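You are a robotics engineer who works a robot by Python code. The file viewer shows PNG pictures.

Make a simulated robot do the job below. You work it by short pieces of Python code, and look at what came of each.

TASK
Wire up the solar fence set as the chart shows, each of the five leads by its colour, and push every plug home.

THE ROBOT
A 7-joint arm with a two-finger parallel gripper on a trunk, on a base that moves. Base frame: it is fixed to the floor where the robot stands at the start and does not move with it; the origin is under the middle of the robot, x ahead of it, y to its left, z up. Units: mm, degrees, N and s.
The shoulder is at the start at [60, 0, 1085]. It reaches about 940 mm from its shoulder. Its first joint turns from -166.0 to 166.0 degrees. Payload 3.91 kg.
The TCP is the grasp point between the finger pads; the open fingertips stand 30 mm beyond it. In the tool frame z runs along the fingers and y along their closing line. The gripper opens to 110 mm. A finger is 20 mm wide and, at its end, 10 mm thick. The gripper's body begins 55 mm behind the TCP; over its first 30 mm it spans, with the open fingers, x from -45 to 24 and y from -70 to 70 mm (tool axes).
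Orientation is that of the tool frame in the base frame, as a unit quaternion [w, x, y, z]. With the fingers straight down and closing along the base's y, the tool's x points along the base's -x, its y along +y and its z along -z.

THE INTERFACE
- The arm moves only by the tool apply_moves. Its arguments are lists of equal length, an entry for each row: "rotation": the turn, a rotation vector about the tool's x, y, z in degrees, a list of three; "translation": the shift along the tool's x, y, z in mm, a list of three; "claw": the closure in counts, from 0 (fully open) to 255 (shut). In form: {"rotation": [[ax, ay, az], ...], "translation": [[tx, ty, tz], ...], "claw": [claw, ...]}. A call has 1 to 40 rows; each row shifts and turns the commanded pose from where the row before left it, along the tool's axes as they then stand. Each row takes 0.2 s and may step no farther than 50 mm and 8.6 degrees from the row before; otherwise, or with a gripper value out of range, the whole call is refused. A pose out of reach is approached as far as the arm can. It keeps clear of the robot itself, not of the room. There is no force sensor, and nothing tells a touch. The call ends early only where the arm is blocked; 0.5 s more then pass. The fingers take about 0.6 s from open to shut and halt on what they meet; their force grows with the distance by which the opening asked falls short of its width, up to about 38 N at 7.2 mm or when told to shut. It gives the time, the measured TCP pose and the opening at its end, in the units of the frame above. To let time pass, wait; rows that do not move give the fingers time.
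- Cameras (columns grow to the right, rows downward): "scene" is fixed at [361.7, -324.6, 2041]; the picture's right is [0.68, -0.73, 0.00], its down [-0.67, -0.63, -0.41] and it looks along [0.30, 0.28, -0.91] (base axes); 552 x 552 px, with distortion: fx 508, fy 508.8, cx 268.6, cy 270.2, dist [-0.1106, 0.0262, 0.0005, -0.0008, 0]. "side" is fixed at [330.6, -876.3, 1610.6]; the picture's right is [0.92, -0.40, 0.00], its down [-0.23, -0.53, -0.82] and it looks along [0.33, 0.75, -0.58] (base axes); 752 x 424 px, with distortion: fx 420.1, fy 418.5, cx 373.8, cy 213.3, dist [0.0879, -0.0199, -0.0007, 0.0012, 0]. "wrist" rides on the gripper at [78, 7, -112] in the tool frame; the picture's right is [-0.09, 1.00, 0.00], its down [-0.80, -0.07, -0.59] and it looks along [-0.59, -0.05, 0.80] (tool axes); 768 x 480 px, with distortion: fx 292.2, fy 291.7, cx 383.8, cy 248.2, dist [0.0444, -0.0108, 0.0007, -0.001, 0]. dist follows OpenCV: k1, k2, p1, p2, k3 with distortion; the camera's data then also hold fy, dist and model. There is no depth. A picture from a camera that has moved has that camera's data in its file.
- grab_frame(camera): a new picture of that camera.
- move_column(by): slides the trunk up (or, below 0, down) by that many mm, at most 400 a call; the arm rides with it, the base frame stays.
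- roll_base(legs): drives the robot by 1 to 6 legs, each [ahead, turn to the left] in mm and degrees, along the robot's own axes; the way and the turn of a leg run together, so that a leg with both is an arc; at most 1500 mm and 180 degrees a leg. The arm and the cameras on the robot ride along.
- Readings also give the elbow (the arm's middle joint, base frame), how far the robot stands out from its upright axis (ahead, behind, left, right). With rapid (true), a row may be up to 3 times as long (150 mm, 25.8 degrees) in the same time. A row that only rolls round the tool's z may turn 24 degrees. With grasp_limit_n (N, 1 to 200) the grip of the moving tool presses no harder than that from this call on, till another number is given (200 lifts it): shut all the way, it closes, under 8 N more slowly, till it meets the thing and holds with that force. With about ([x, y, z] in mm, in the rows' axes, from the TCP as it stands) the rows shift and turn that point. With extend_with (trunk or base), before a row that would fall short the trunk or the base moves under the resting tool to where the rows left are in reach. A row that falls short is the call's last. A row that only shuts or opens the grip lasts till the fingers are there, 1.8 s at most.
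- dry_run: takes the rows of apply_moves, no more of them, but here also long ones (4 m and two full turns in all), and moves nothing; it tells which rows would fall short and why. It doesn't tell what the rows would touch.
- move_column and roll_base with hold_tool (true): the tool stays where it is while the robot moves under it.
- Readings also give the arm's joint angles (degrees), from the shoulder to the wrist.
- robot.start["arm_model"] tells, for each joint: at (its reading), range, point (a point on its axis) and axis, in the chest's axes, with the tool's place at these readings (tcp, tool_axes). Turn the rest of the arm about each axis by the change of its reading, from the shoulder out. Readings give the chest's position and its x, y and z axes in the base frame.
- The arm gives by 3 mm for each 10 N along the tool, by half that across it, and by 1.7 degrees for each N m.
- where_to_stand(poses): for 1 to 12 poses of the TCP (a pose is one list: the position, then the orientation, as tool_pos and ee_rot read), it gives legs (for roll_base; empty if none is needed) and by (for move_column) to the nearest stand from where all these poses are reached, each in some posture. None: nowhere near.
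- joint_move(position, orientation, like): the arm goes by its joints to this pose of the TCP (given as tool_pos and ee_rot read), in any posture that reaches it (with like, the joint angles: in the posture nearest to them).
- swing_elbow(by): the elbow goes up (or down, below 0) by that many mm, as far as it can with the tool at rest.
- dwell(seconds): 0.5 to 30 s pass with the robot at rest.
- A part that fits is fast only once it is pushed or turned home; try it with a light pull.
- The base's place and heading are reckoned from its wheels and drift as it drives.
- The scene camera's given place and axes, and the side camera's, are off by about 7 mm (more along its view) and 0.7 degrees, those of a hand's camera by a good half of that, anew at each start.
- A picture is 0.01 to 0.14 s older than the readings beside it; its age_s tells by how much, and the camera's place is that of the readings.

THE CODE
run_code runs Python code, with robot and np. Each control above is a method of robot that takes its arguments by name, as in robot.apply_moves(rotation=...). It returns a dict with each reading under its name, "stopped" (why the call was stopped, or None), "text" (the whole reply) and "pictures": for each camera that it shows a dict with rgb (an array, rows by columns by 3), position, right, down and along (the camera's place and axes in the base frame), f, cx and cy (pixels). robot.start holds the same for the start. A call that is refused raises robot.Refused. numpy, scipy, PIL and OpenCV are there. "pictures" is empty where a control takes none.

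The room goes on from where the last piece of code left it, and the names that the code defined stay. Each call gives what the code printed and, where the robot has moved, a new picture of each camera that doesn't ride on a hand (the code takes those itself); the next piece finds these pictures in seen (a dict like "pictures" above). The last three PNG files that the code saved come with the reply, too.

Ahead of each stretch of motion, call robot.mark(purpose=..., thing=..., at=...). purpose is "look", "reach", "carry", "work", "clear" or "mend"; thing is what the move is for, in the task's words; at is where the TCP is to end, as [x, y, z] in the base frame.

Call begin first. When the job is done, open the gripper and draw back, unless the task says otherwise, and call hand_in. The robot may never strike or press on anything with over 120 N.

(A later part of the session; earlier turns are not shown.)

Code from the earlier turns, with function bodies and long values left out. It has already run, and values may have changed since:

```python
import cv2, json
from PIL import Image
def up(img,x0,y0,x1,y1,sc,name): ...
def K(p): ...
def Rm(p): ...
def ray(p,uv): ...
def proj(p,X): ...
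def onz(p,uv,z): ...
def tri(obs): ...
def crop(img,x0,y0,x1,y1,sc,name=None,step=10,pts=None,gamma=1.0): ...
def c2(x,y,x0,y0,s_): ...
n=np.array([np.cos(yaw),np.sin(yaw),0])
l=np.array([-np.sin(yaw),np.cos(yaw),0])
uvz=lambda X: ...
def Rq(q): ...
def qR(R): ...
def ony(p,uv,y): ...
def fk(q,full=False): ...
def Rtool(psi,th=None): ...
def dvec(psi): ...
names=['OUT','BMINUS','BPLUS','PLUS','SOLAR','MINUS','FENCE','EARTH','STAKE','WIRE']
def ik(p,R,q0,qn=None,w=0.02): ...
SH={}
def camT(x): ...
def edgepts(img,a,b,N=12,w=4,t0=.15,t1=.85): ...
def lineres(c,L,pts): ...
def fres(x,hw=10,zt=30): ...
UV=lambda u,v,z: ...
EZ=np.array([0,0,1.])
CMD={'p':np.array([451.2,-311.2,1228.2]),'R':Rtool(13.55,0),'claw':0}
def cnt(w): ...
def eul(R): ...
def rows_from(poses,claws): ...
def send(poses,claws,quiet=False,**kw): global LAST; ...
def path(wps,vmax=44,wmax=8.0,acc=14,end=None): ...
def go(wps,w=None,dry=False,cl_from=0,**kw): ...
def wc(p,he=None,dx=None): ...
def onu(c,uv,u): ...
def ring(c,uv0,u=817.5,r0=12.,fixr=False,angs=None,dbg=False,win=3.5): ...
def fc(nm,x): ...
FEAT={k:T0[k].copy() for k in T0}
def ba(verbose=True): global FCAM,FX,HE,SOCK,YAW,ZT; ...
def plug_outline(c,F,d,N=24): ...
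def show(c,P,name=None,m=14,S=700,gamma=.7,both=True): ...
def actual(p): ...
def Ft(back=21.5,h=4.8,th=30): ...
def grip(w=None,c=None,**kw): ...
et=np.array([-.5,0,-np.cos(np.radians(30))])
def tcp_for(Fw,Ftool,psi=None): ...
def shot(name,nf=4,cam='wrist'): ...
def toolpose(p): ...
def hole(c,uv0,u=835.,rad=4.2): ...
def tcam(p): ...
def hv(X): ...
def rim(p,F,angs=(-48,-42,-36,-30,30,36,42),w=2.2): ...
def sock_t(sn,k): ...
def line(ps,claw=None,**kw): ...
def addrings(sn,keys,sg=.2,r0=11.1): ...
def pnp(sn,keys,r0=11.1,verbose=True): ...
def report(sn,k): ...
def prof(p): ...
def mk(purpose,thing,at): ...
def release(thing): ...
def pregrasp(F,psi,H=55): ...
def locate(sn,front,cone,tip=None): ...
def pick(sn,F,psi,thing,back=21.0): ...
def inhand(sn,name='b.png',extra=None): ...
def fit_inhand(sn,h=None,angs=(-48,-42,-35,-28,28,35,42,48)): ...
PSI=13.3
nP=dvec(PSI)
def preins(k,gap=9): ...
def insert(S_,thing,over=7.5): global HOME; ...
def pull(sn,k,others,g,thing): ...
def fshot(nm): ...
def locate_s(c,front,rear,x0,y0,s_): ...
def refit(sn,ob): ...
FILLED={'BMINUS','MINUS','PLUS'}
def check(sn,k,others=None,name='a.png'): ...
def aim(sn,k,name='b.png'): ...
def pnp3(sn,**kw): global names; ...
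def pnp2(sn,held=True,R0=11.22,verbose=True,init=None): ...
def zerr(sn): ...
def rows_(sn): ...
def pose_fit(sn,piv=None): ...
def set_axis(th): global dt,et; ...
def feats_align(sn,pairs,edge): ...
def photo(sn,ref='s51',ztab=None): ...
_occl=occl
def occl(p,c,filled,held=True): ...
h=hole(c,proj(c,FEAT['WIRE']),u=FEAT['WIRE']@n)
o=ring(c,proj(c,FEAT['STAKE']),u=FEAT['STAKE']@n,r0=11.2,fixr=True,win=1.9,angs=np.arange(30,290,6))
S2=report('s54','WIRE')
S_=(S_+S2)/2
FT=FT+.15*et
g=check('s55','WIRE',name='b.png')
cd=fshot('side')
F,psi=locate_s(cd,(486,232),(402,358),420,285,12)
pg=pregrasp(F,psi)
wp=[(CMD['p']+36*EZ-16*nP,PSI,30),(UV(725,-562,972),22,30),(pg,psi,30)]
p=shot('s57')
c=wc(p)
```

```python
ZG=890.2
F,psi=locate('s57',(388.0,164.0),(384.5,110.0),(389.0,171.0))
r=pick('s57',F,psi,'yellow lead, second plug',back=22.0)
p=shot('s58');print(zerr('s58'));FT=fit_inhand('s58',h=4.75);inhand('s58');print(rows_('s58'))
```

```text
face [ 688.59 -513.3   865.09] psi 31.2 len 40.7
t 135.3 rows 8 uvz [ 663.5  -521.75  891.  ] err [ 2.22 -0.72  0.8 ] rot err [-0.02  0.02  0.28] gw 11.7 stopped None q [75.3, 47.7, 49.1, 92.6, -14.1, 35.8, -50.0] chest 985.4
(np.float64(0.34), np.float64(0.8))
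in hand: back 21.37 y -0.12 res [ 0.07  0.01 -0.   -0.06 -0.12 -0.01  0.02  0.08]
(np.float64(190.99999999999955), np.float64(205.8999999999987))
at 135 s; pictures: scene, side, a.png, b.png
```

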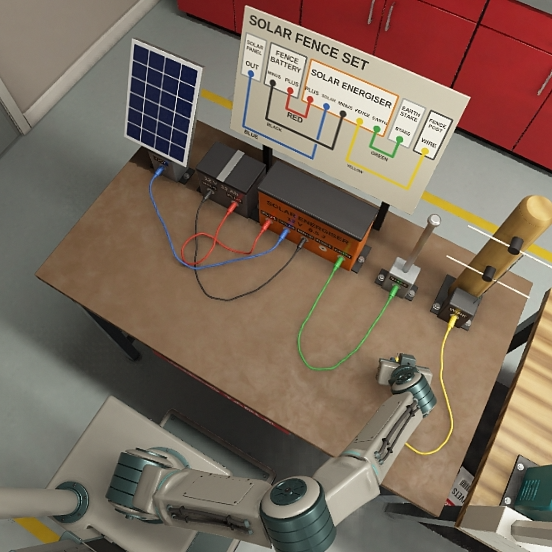

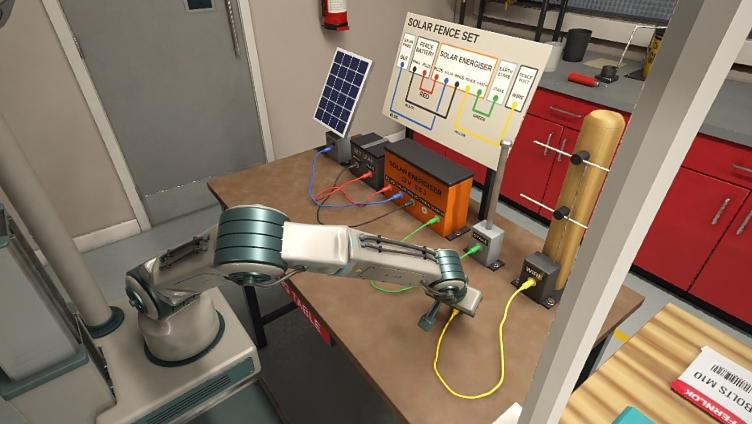

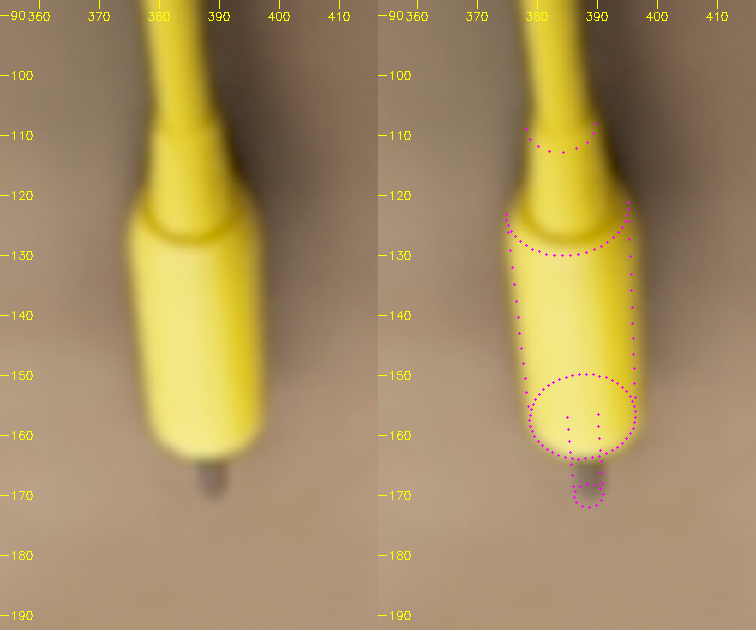

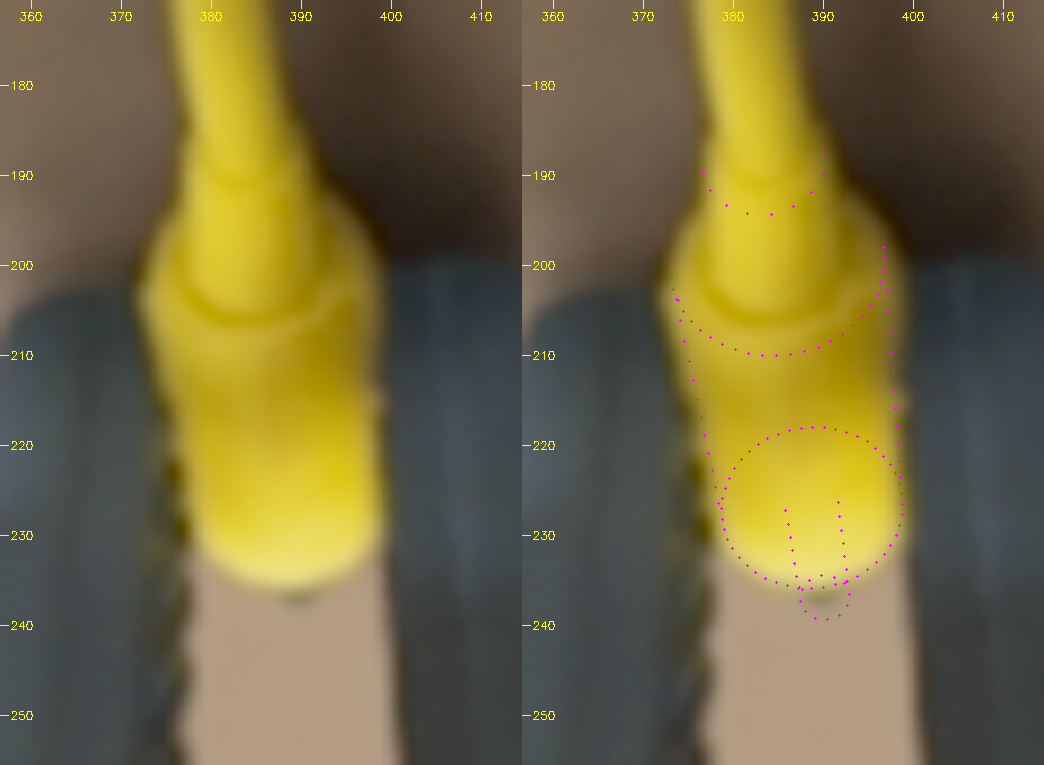

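```python
FT=Ft(20.7,4.85)+[0,-.1,0]
OFFW=UV(.5,0,.6)
pre=preins('FENCE')
wp=[(CMD['p']+[0,0,45]+2*n+12*l,30,30),(UV(680,-380,1000),22,30),(UV(730,-245,965),14,30),(pre,PSI,30)]
mk('carry','yellow lead to energiser FENCE',pre)
r=go(wp,end=8)
S_=aim('s59','FENCE');print(rows_('s59'))
```

```text
t 138.6 rows 14 uvz [ 787.1  -232.16  935.7 ] err [ 1.56 -1.55 -0.68] rot err [-0.22  0.13  0.44] gw 11.4 stopped None q [24.7, 32.2, 25.3, 97.3, -24.9, 24.7, 13.5] chest 985.8
{'MINUS': 41, 'SOLAR': 42, 'EARTH': 29, 'FENCE': 10, 'STAKE': 43, 'PLUS': 42} med res 0.048 dx [ 0.32 -0.7  -0.3  -0.05 -0.05 -0.04  0.  ]
pred [392.69 243.74] hole [392.8  243.53] diff mm [-0.    0.08 -0.15]
socket-plug [22.61  1.13  1.22] actual-cmd [ 0.84 -1.24 -0.72] eul [13.61 30.12 -0.37]
rim [ 0.14  0.13  0.13  0.07 -0.01  0.11  0.24  0.18]
(np.float64(191.5999999999995), np.float64(209.79999999999848))
at 139 s; pictures: scene, side, b.png, c.png
```

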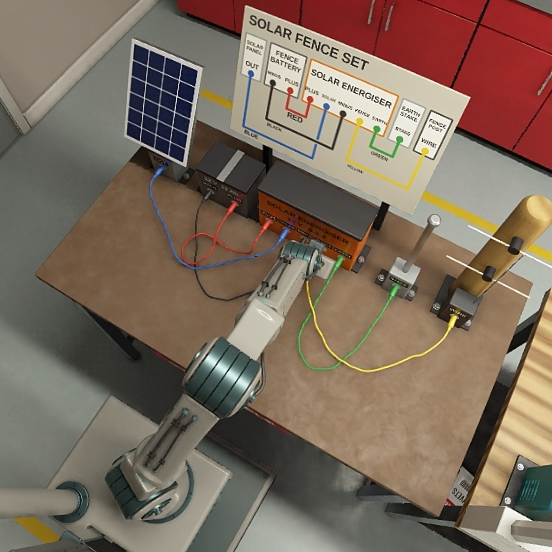

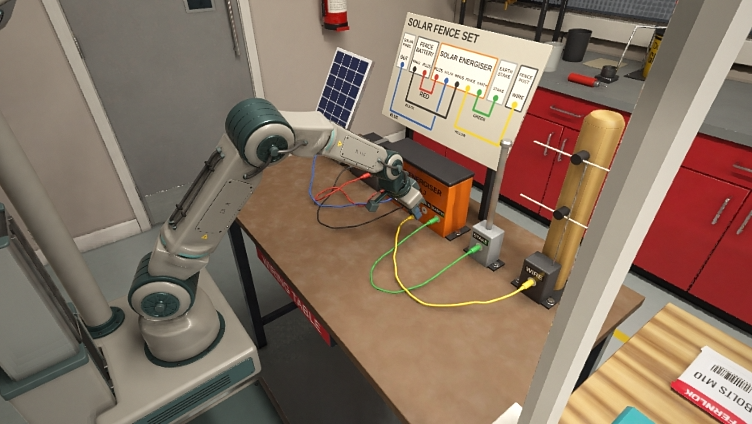

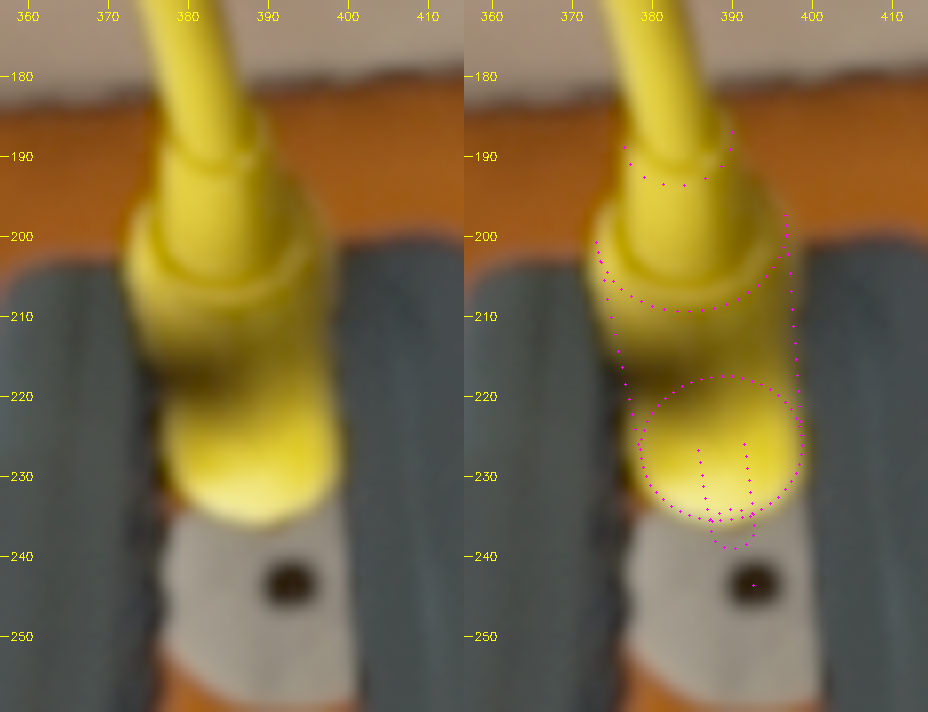

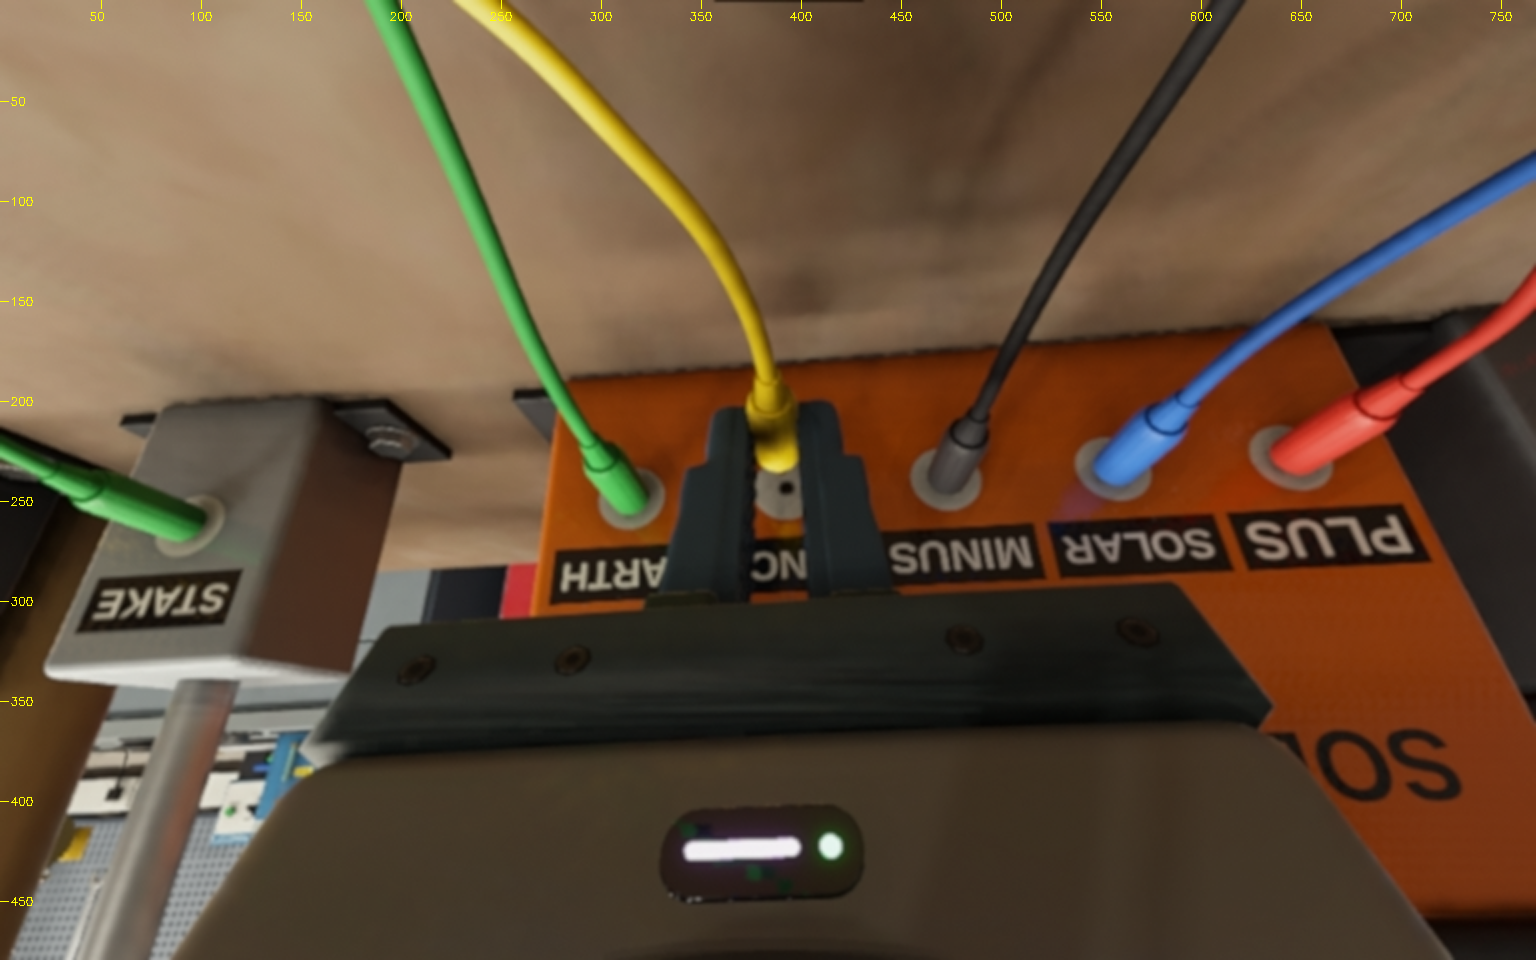

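```python
S_=S_+CMD['R'].T@UV(0,.05,-.1)
r=insert(S_,'yellow plug in energiser FENCE')
g=check('s60','FENCE',name='b.png')
assert abs(g[0])<1.3 and abs(g[0]+2*g[2])<.9
g2=pull('s61','FENCE',None,g,'yellow plug in energiser FENCE')
```

```text
t 140.4 rows 8 uvz [ 810.52 -231.44  936.7 ] err [-5.13 -1.86 -0.8 ] rot err [-0.28  0.98  0.16] gw 11.4 stopped None q [22.9, 35.7, 25.0, 90.7, -24.8, 28.8, 12.9] chest 985.0
{'MINUS': 42, 'SOLAR': 43, 'EARTH': 42, 'FENCE': 7, 'STAKE': 42, 'PLUS': 43} med res 0.06 dx [-3.36 -1.05  0.17 -0.01 -0.07 -0.09 -0.  ]
socket-plug [-0.17 -0.05 -0.03] actual-cmd [-6.11 -1.02 -0.15] eul [13.52 29.27 -0.37]
rim [0.21 0.2  0.09 0.23 0.1  0.2  0.31]
t 141.1 rows 2 uvz [ 810.09 -231.54  936.2 ] err [ 3.76 -2.   -1.3 ] rot err [-0.28 -0.19  0.07] gw 11.4 stopped None q [23.0, 34.8, 24.7, 92.4, -24.9, 26.8, 13.2] chest 984.2
{'MINUS': 42, 'SOLAR': 43, 'EARTH': 42, 'FENCE': 7, 'STAKE': 44, 'PLUS': 43} med res 0.056 dx [ 0.76  0.02 -0.2   0.09 -0.03  0.01 -0.01]
socket-plug [-0.18 -0.06  0.09] actual-cmd [ 2.73 -1.08 -0.79] eul [13.55 30.37 -0.36]
rim [0.22 0.28 0.15 0.24 0.12 0.17 0.31]
moved out by -0.01
at 141 s; pictures: scene, side, b.png, a.png
```

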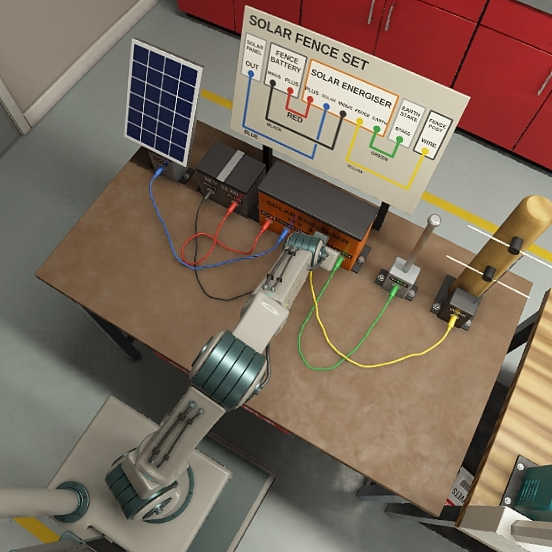

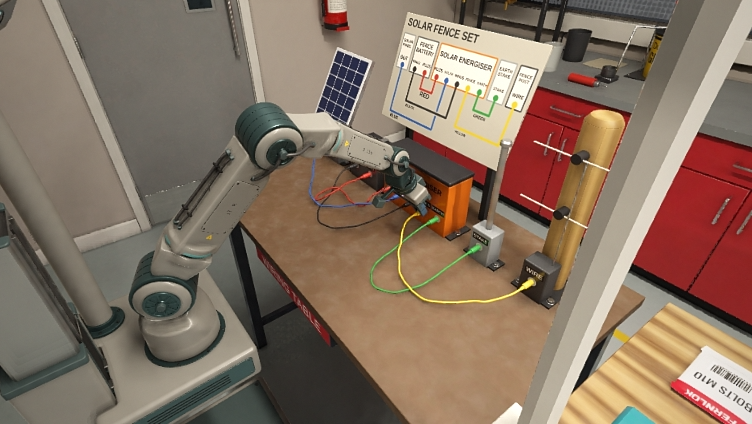

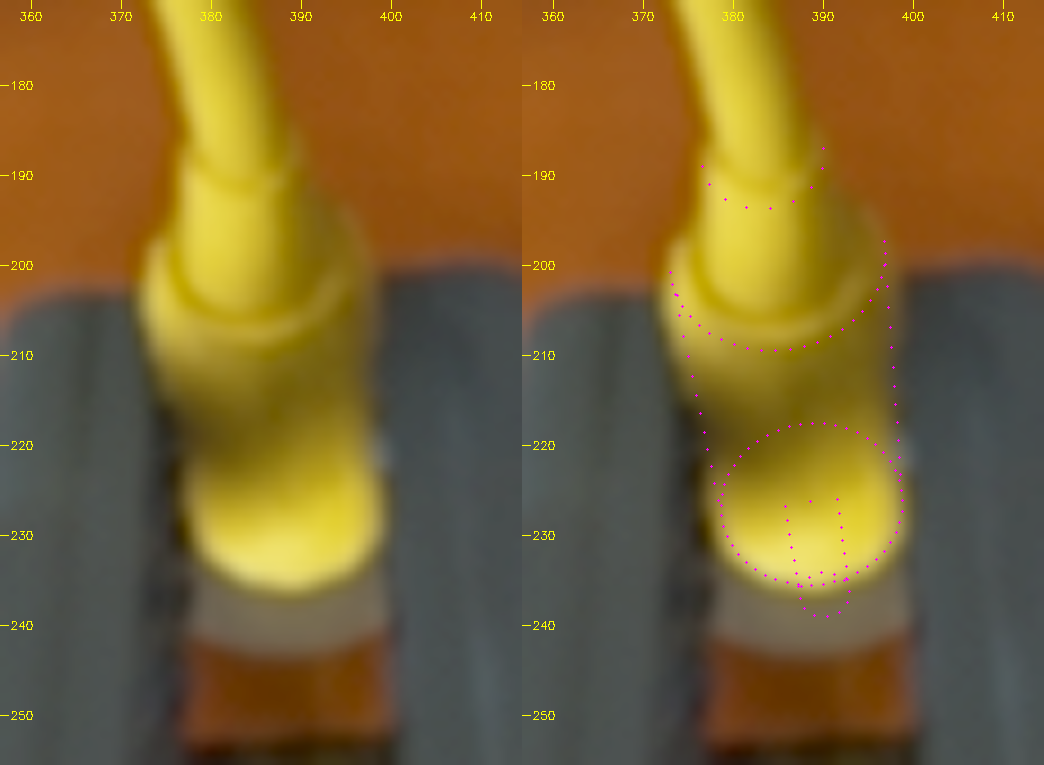

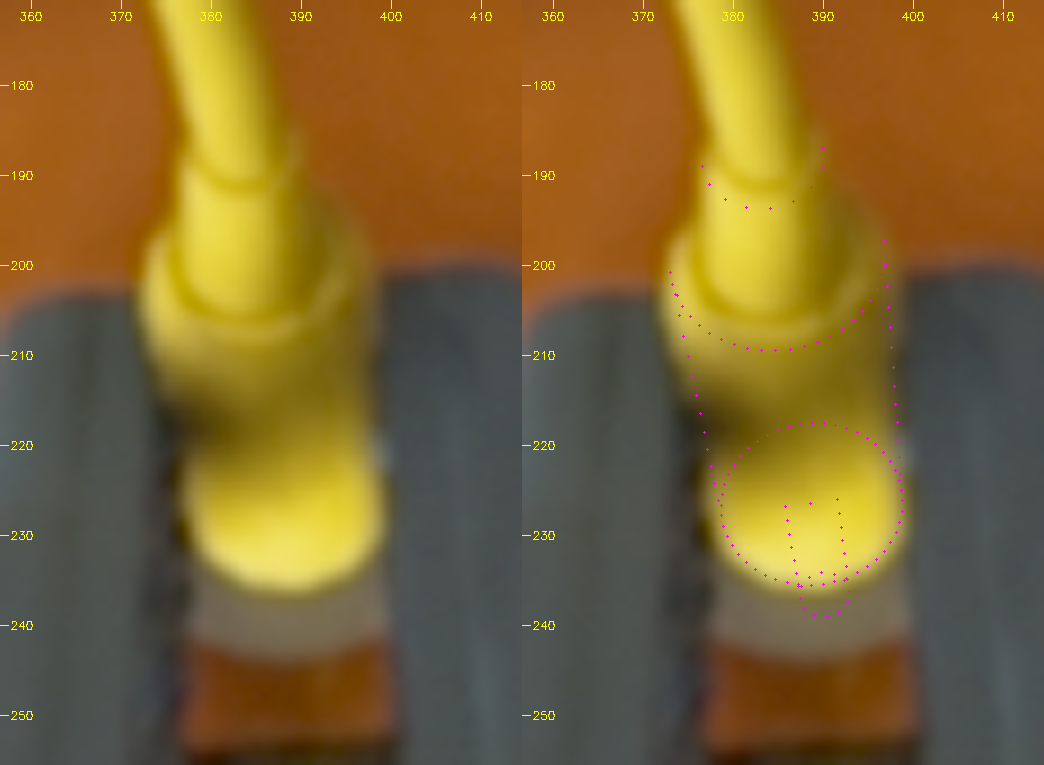

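```python
FILLED.add('FENCE')
release('yellow plug in energiser FENCE')
end=UV(660,-190,1110)
mk('clear','wired fence set',end)
r=go([(CMD['p']+42*EZ-16*nP,PSI,30),(end,PSI,30)],w=110,cl_from=4)
p=shot('s62');pnp2('s62',held=False,init=np.zeros(3));c=wc(p)
im=crop(p['rgb'],0,0,768,260,2,step=50,gamma=.8);Image.fromarray(im[::-1,::-1]).save('a.png')
tiles=[]
for k in names:
    P=plug_outline(c,FEAT[k],nP);P=np.r_[P[:73],P[73:87],P[95:109]]
    ctr=proj(c,FEAT[k]-14*nP)
    if not(0<ctr[0]<768): print(k,'out of view');continue
    x0=int(np.clip(ctr[0]-30,0,708));y0=int(ctr[1]-28)
    t=crop(c['rgb'],x0,y0,x0+60,y0+56,5,gamma=.7,step=1000)
    for u,v in P[::2]: cv2.circle(t,(int((u-x0+.5)*5),int((v-y0+.5)*5)),1,(255,0,255),-1)
    cv2.putText(t,k,(5,15),0,.5,(255,255,255),1);tiles.append(t)
while len(tiles)<10: tiles.append(np.zeros_like(tiles[0]))
Image.fromarray(np.vstack([np.hstack(tiles[:5]),np.hstack(tiles[5:])])).save('b.png')
cs=fshot('scene');crop(cs['rgb'],110,0,530,400,3,'c.png',step=50);
```

```text
t 143.8 rows 9 uvz [ 662.45 -192.82 1110.4 ] err [ 2.45 -2.82  0.4 ] rot err [-0.15  0.16  0.2 ] gw 110.2 stopped None q [37.1, 2.8, 36.0, 106.2, -1.5, 41.8, -0.8] chest 984.8
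few edges at 4
{'MINUS': 38, 'BMINUS': 37, 'SOLAR': 34, 'WIRE': 31, 'EARTH': 30, 'FENCE': 32, 'STAKE': 33, 'PLUS': 36, 'BPLUS': 38} med res 0.035 dx [ 0.21 -0.64  0.37 -0.03 -0.01 -0.03  0.05]
OUT out of view
at 144 s; pictures: scene, side, a.png, b.png, c.png
```

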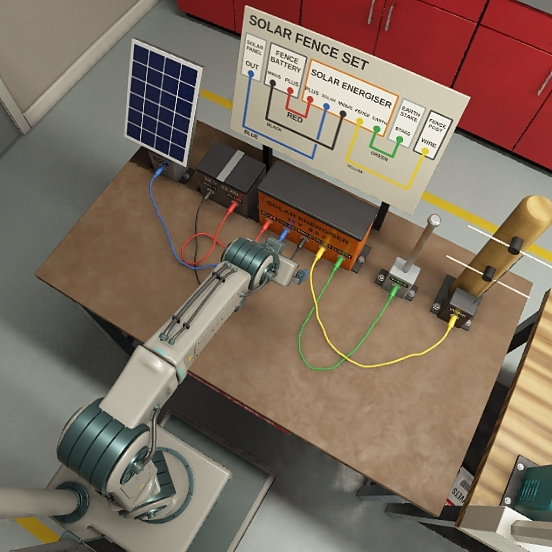

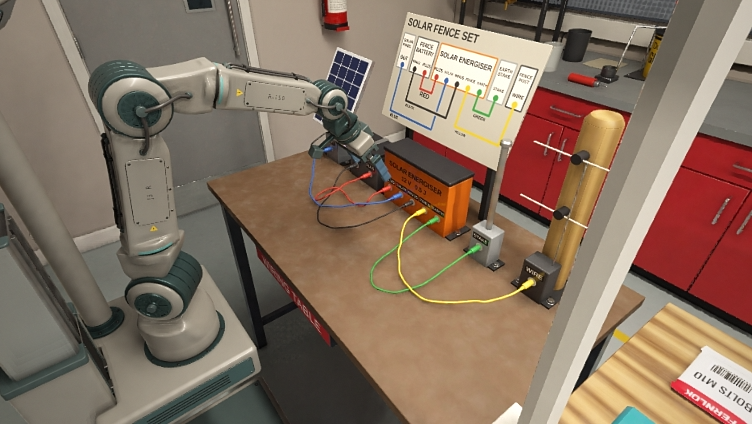

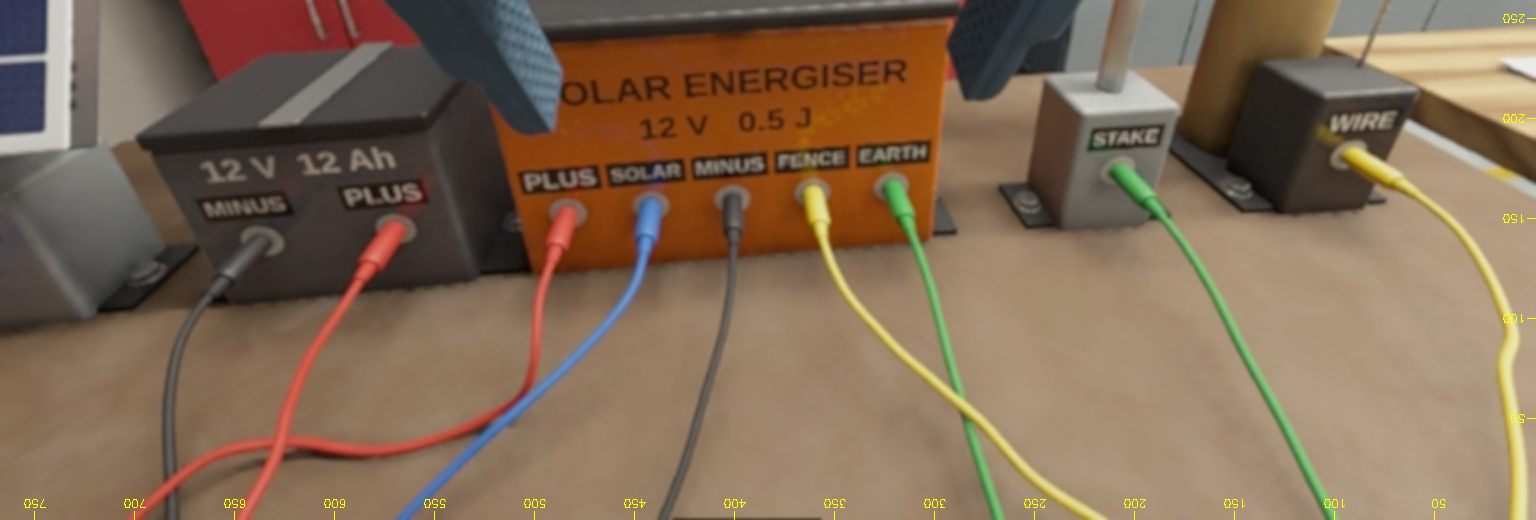

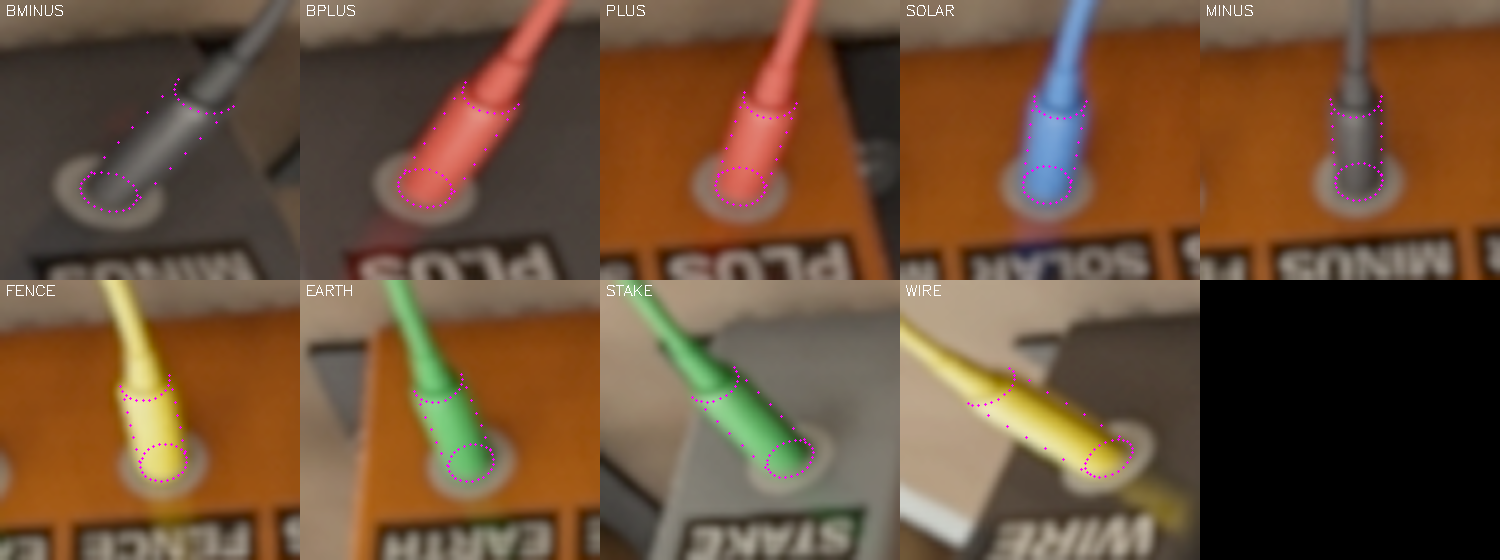

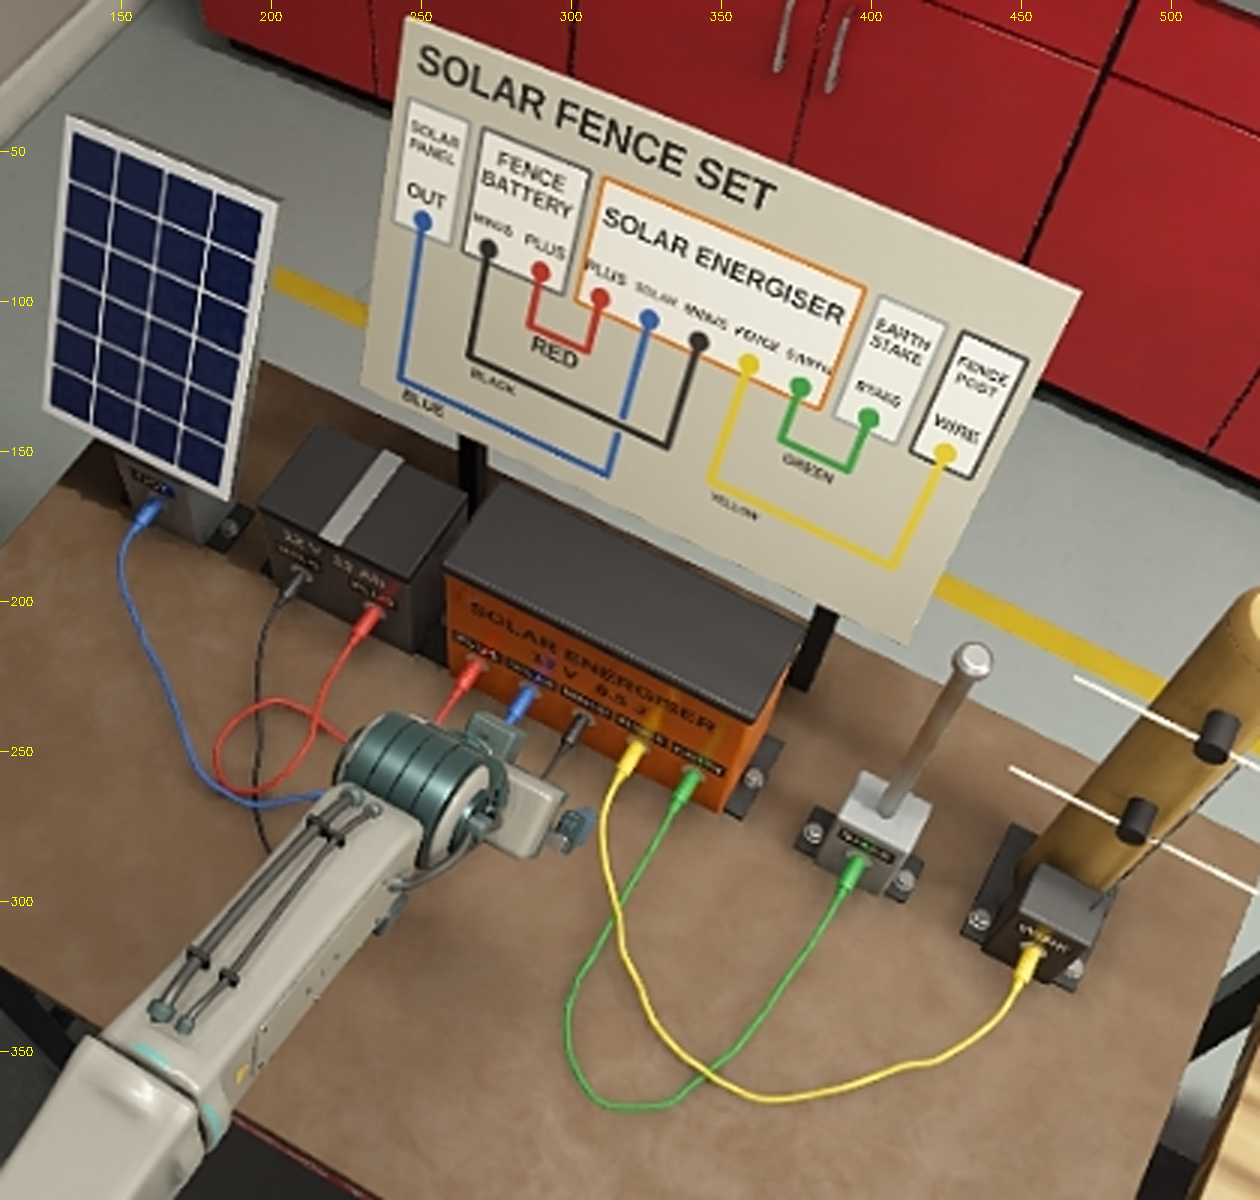

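```python
cd=fshot('side');ims=[]
for c in(cs,cd):
    P=plug_outline(c,FEAT['OUT'],nP);P=np.r_[P[:48:4],P[48:73:4],P[73:87:3],P[95:109:3]]
    ims.append(cv2.resize(show(c,P,m=10,S=500),(900,450)))
Image.fromarray(np.vstack(ims)).save('a.png')
```

```text
at 144 s; pictures: a.png
```

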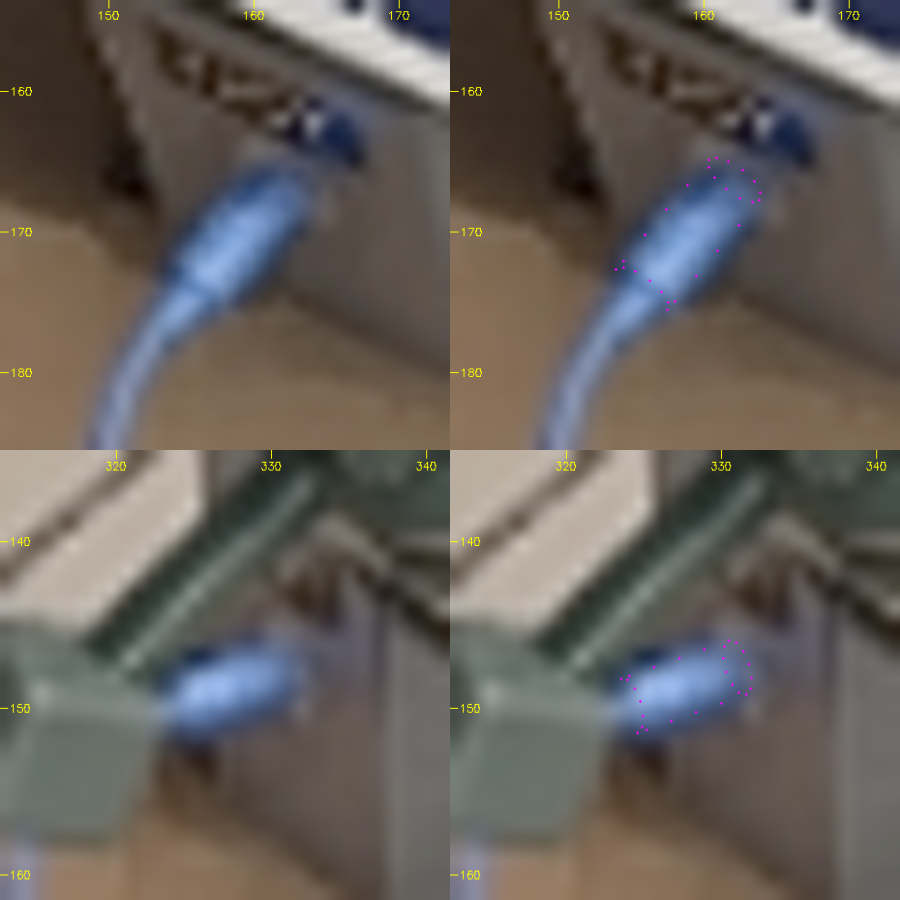

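Request:
hand_in()

```text
Handed in.
```

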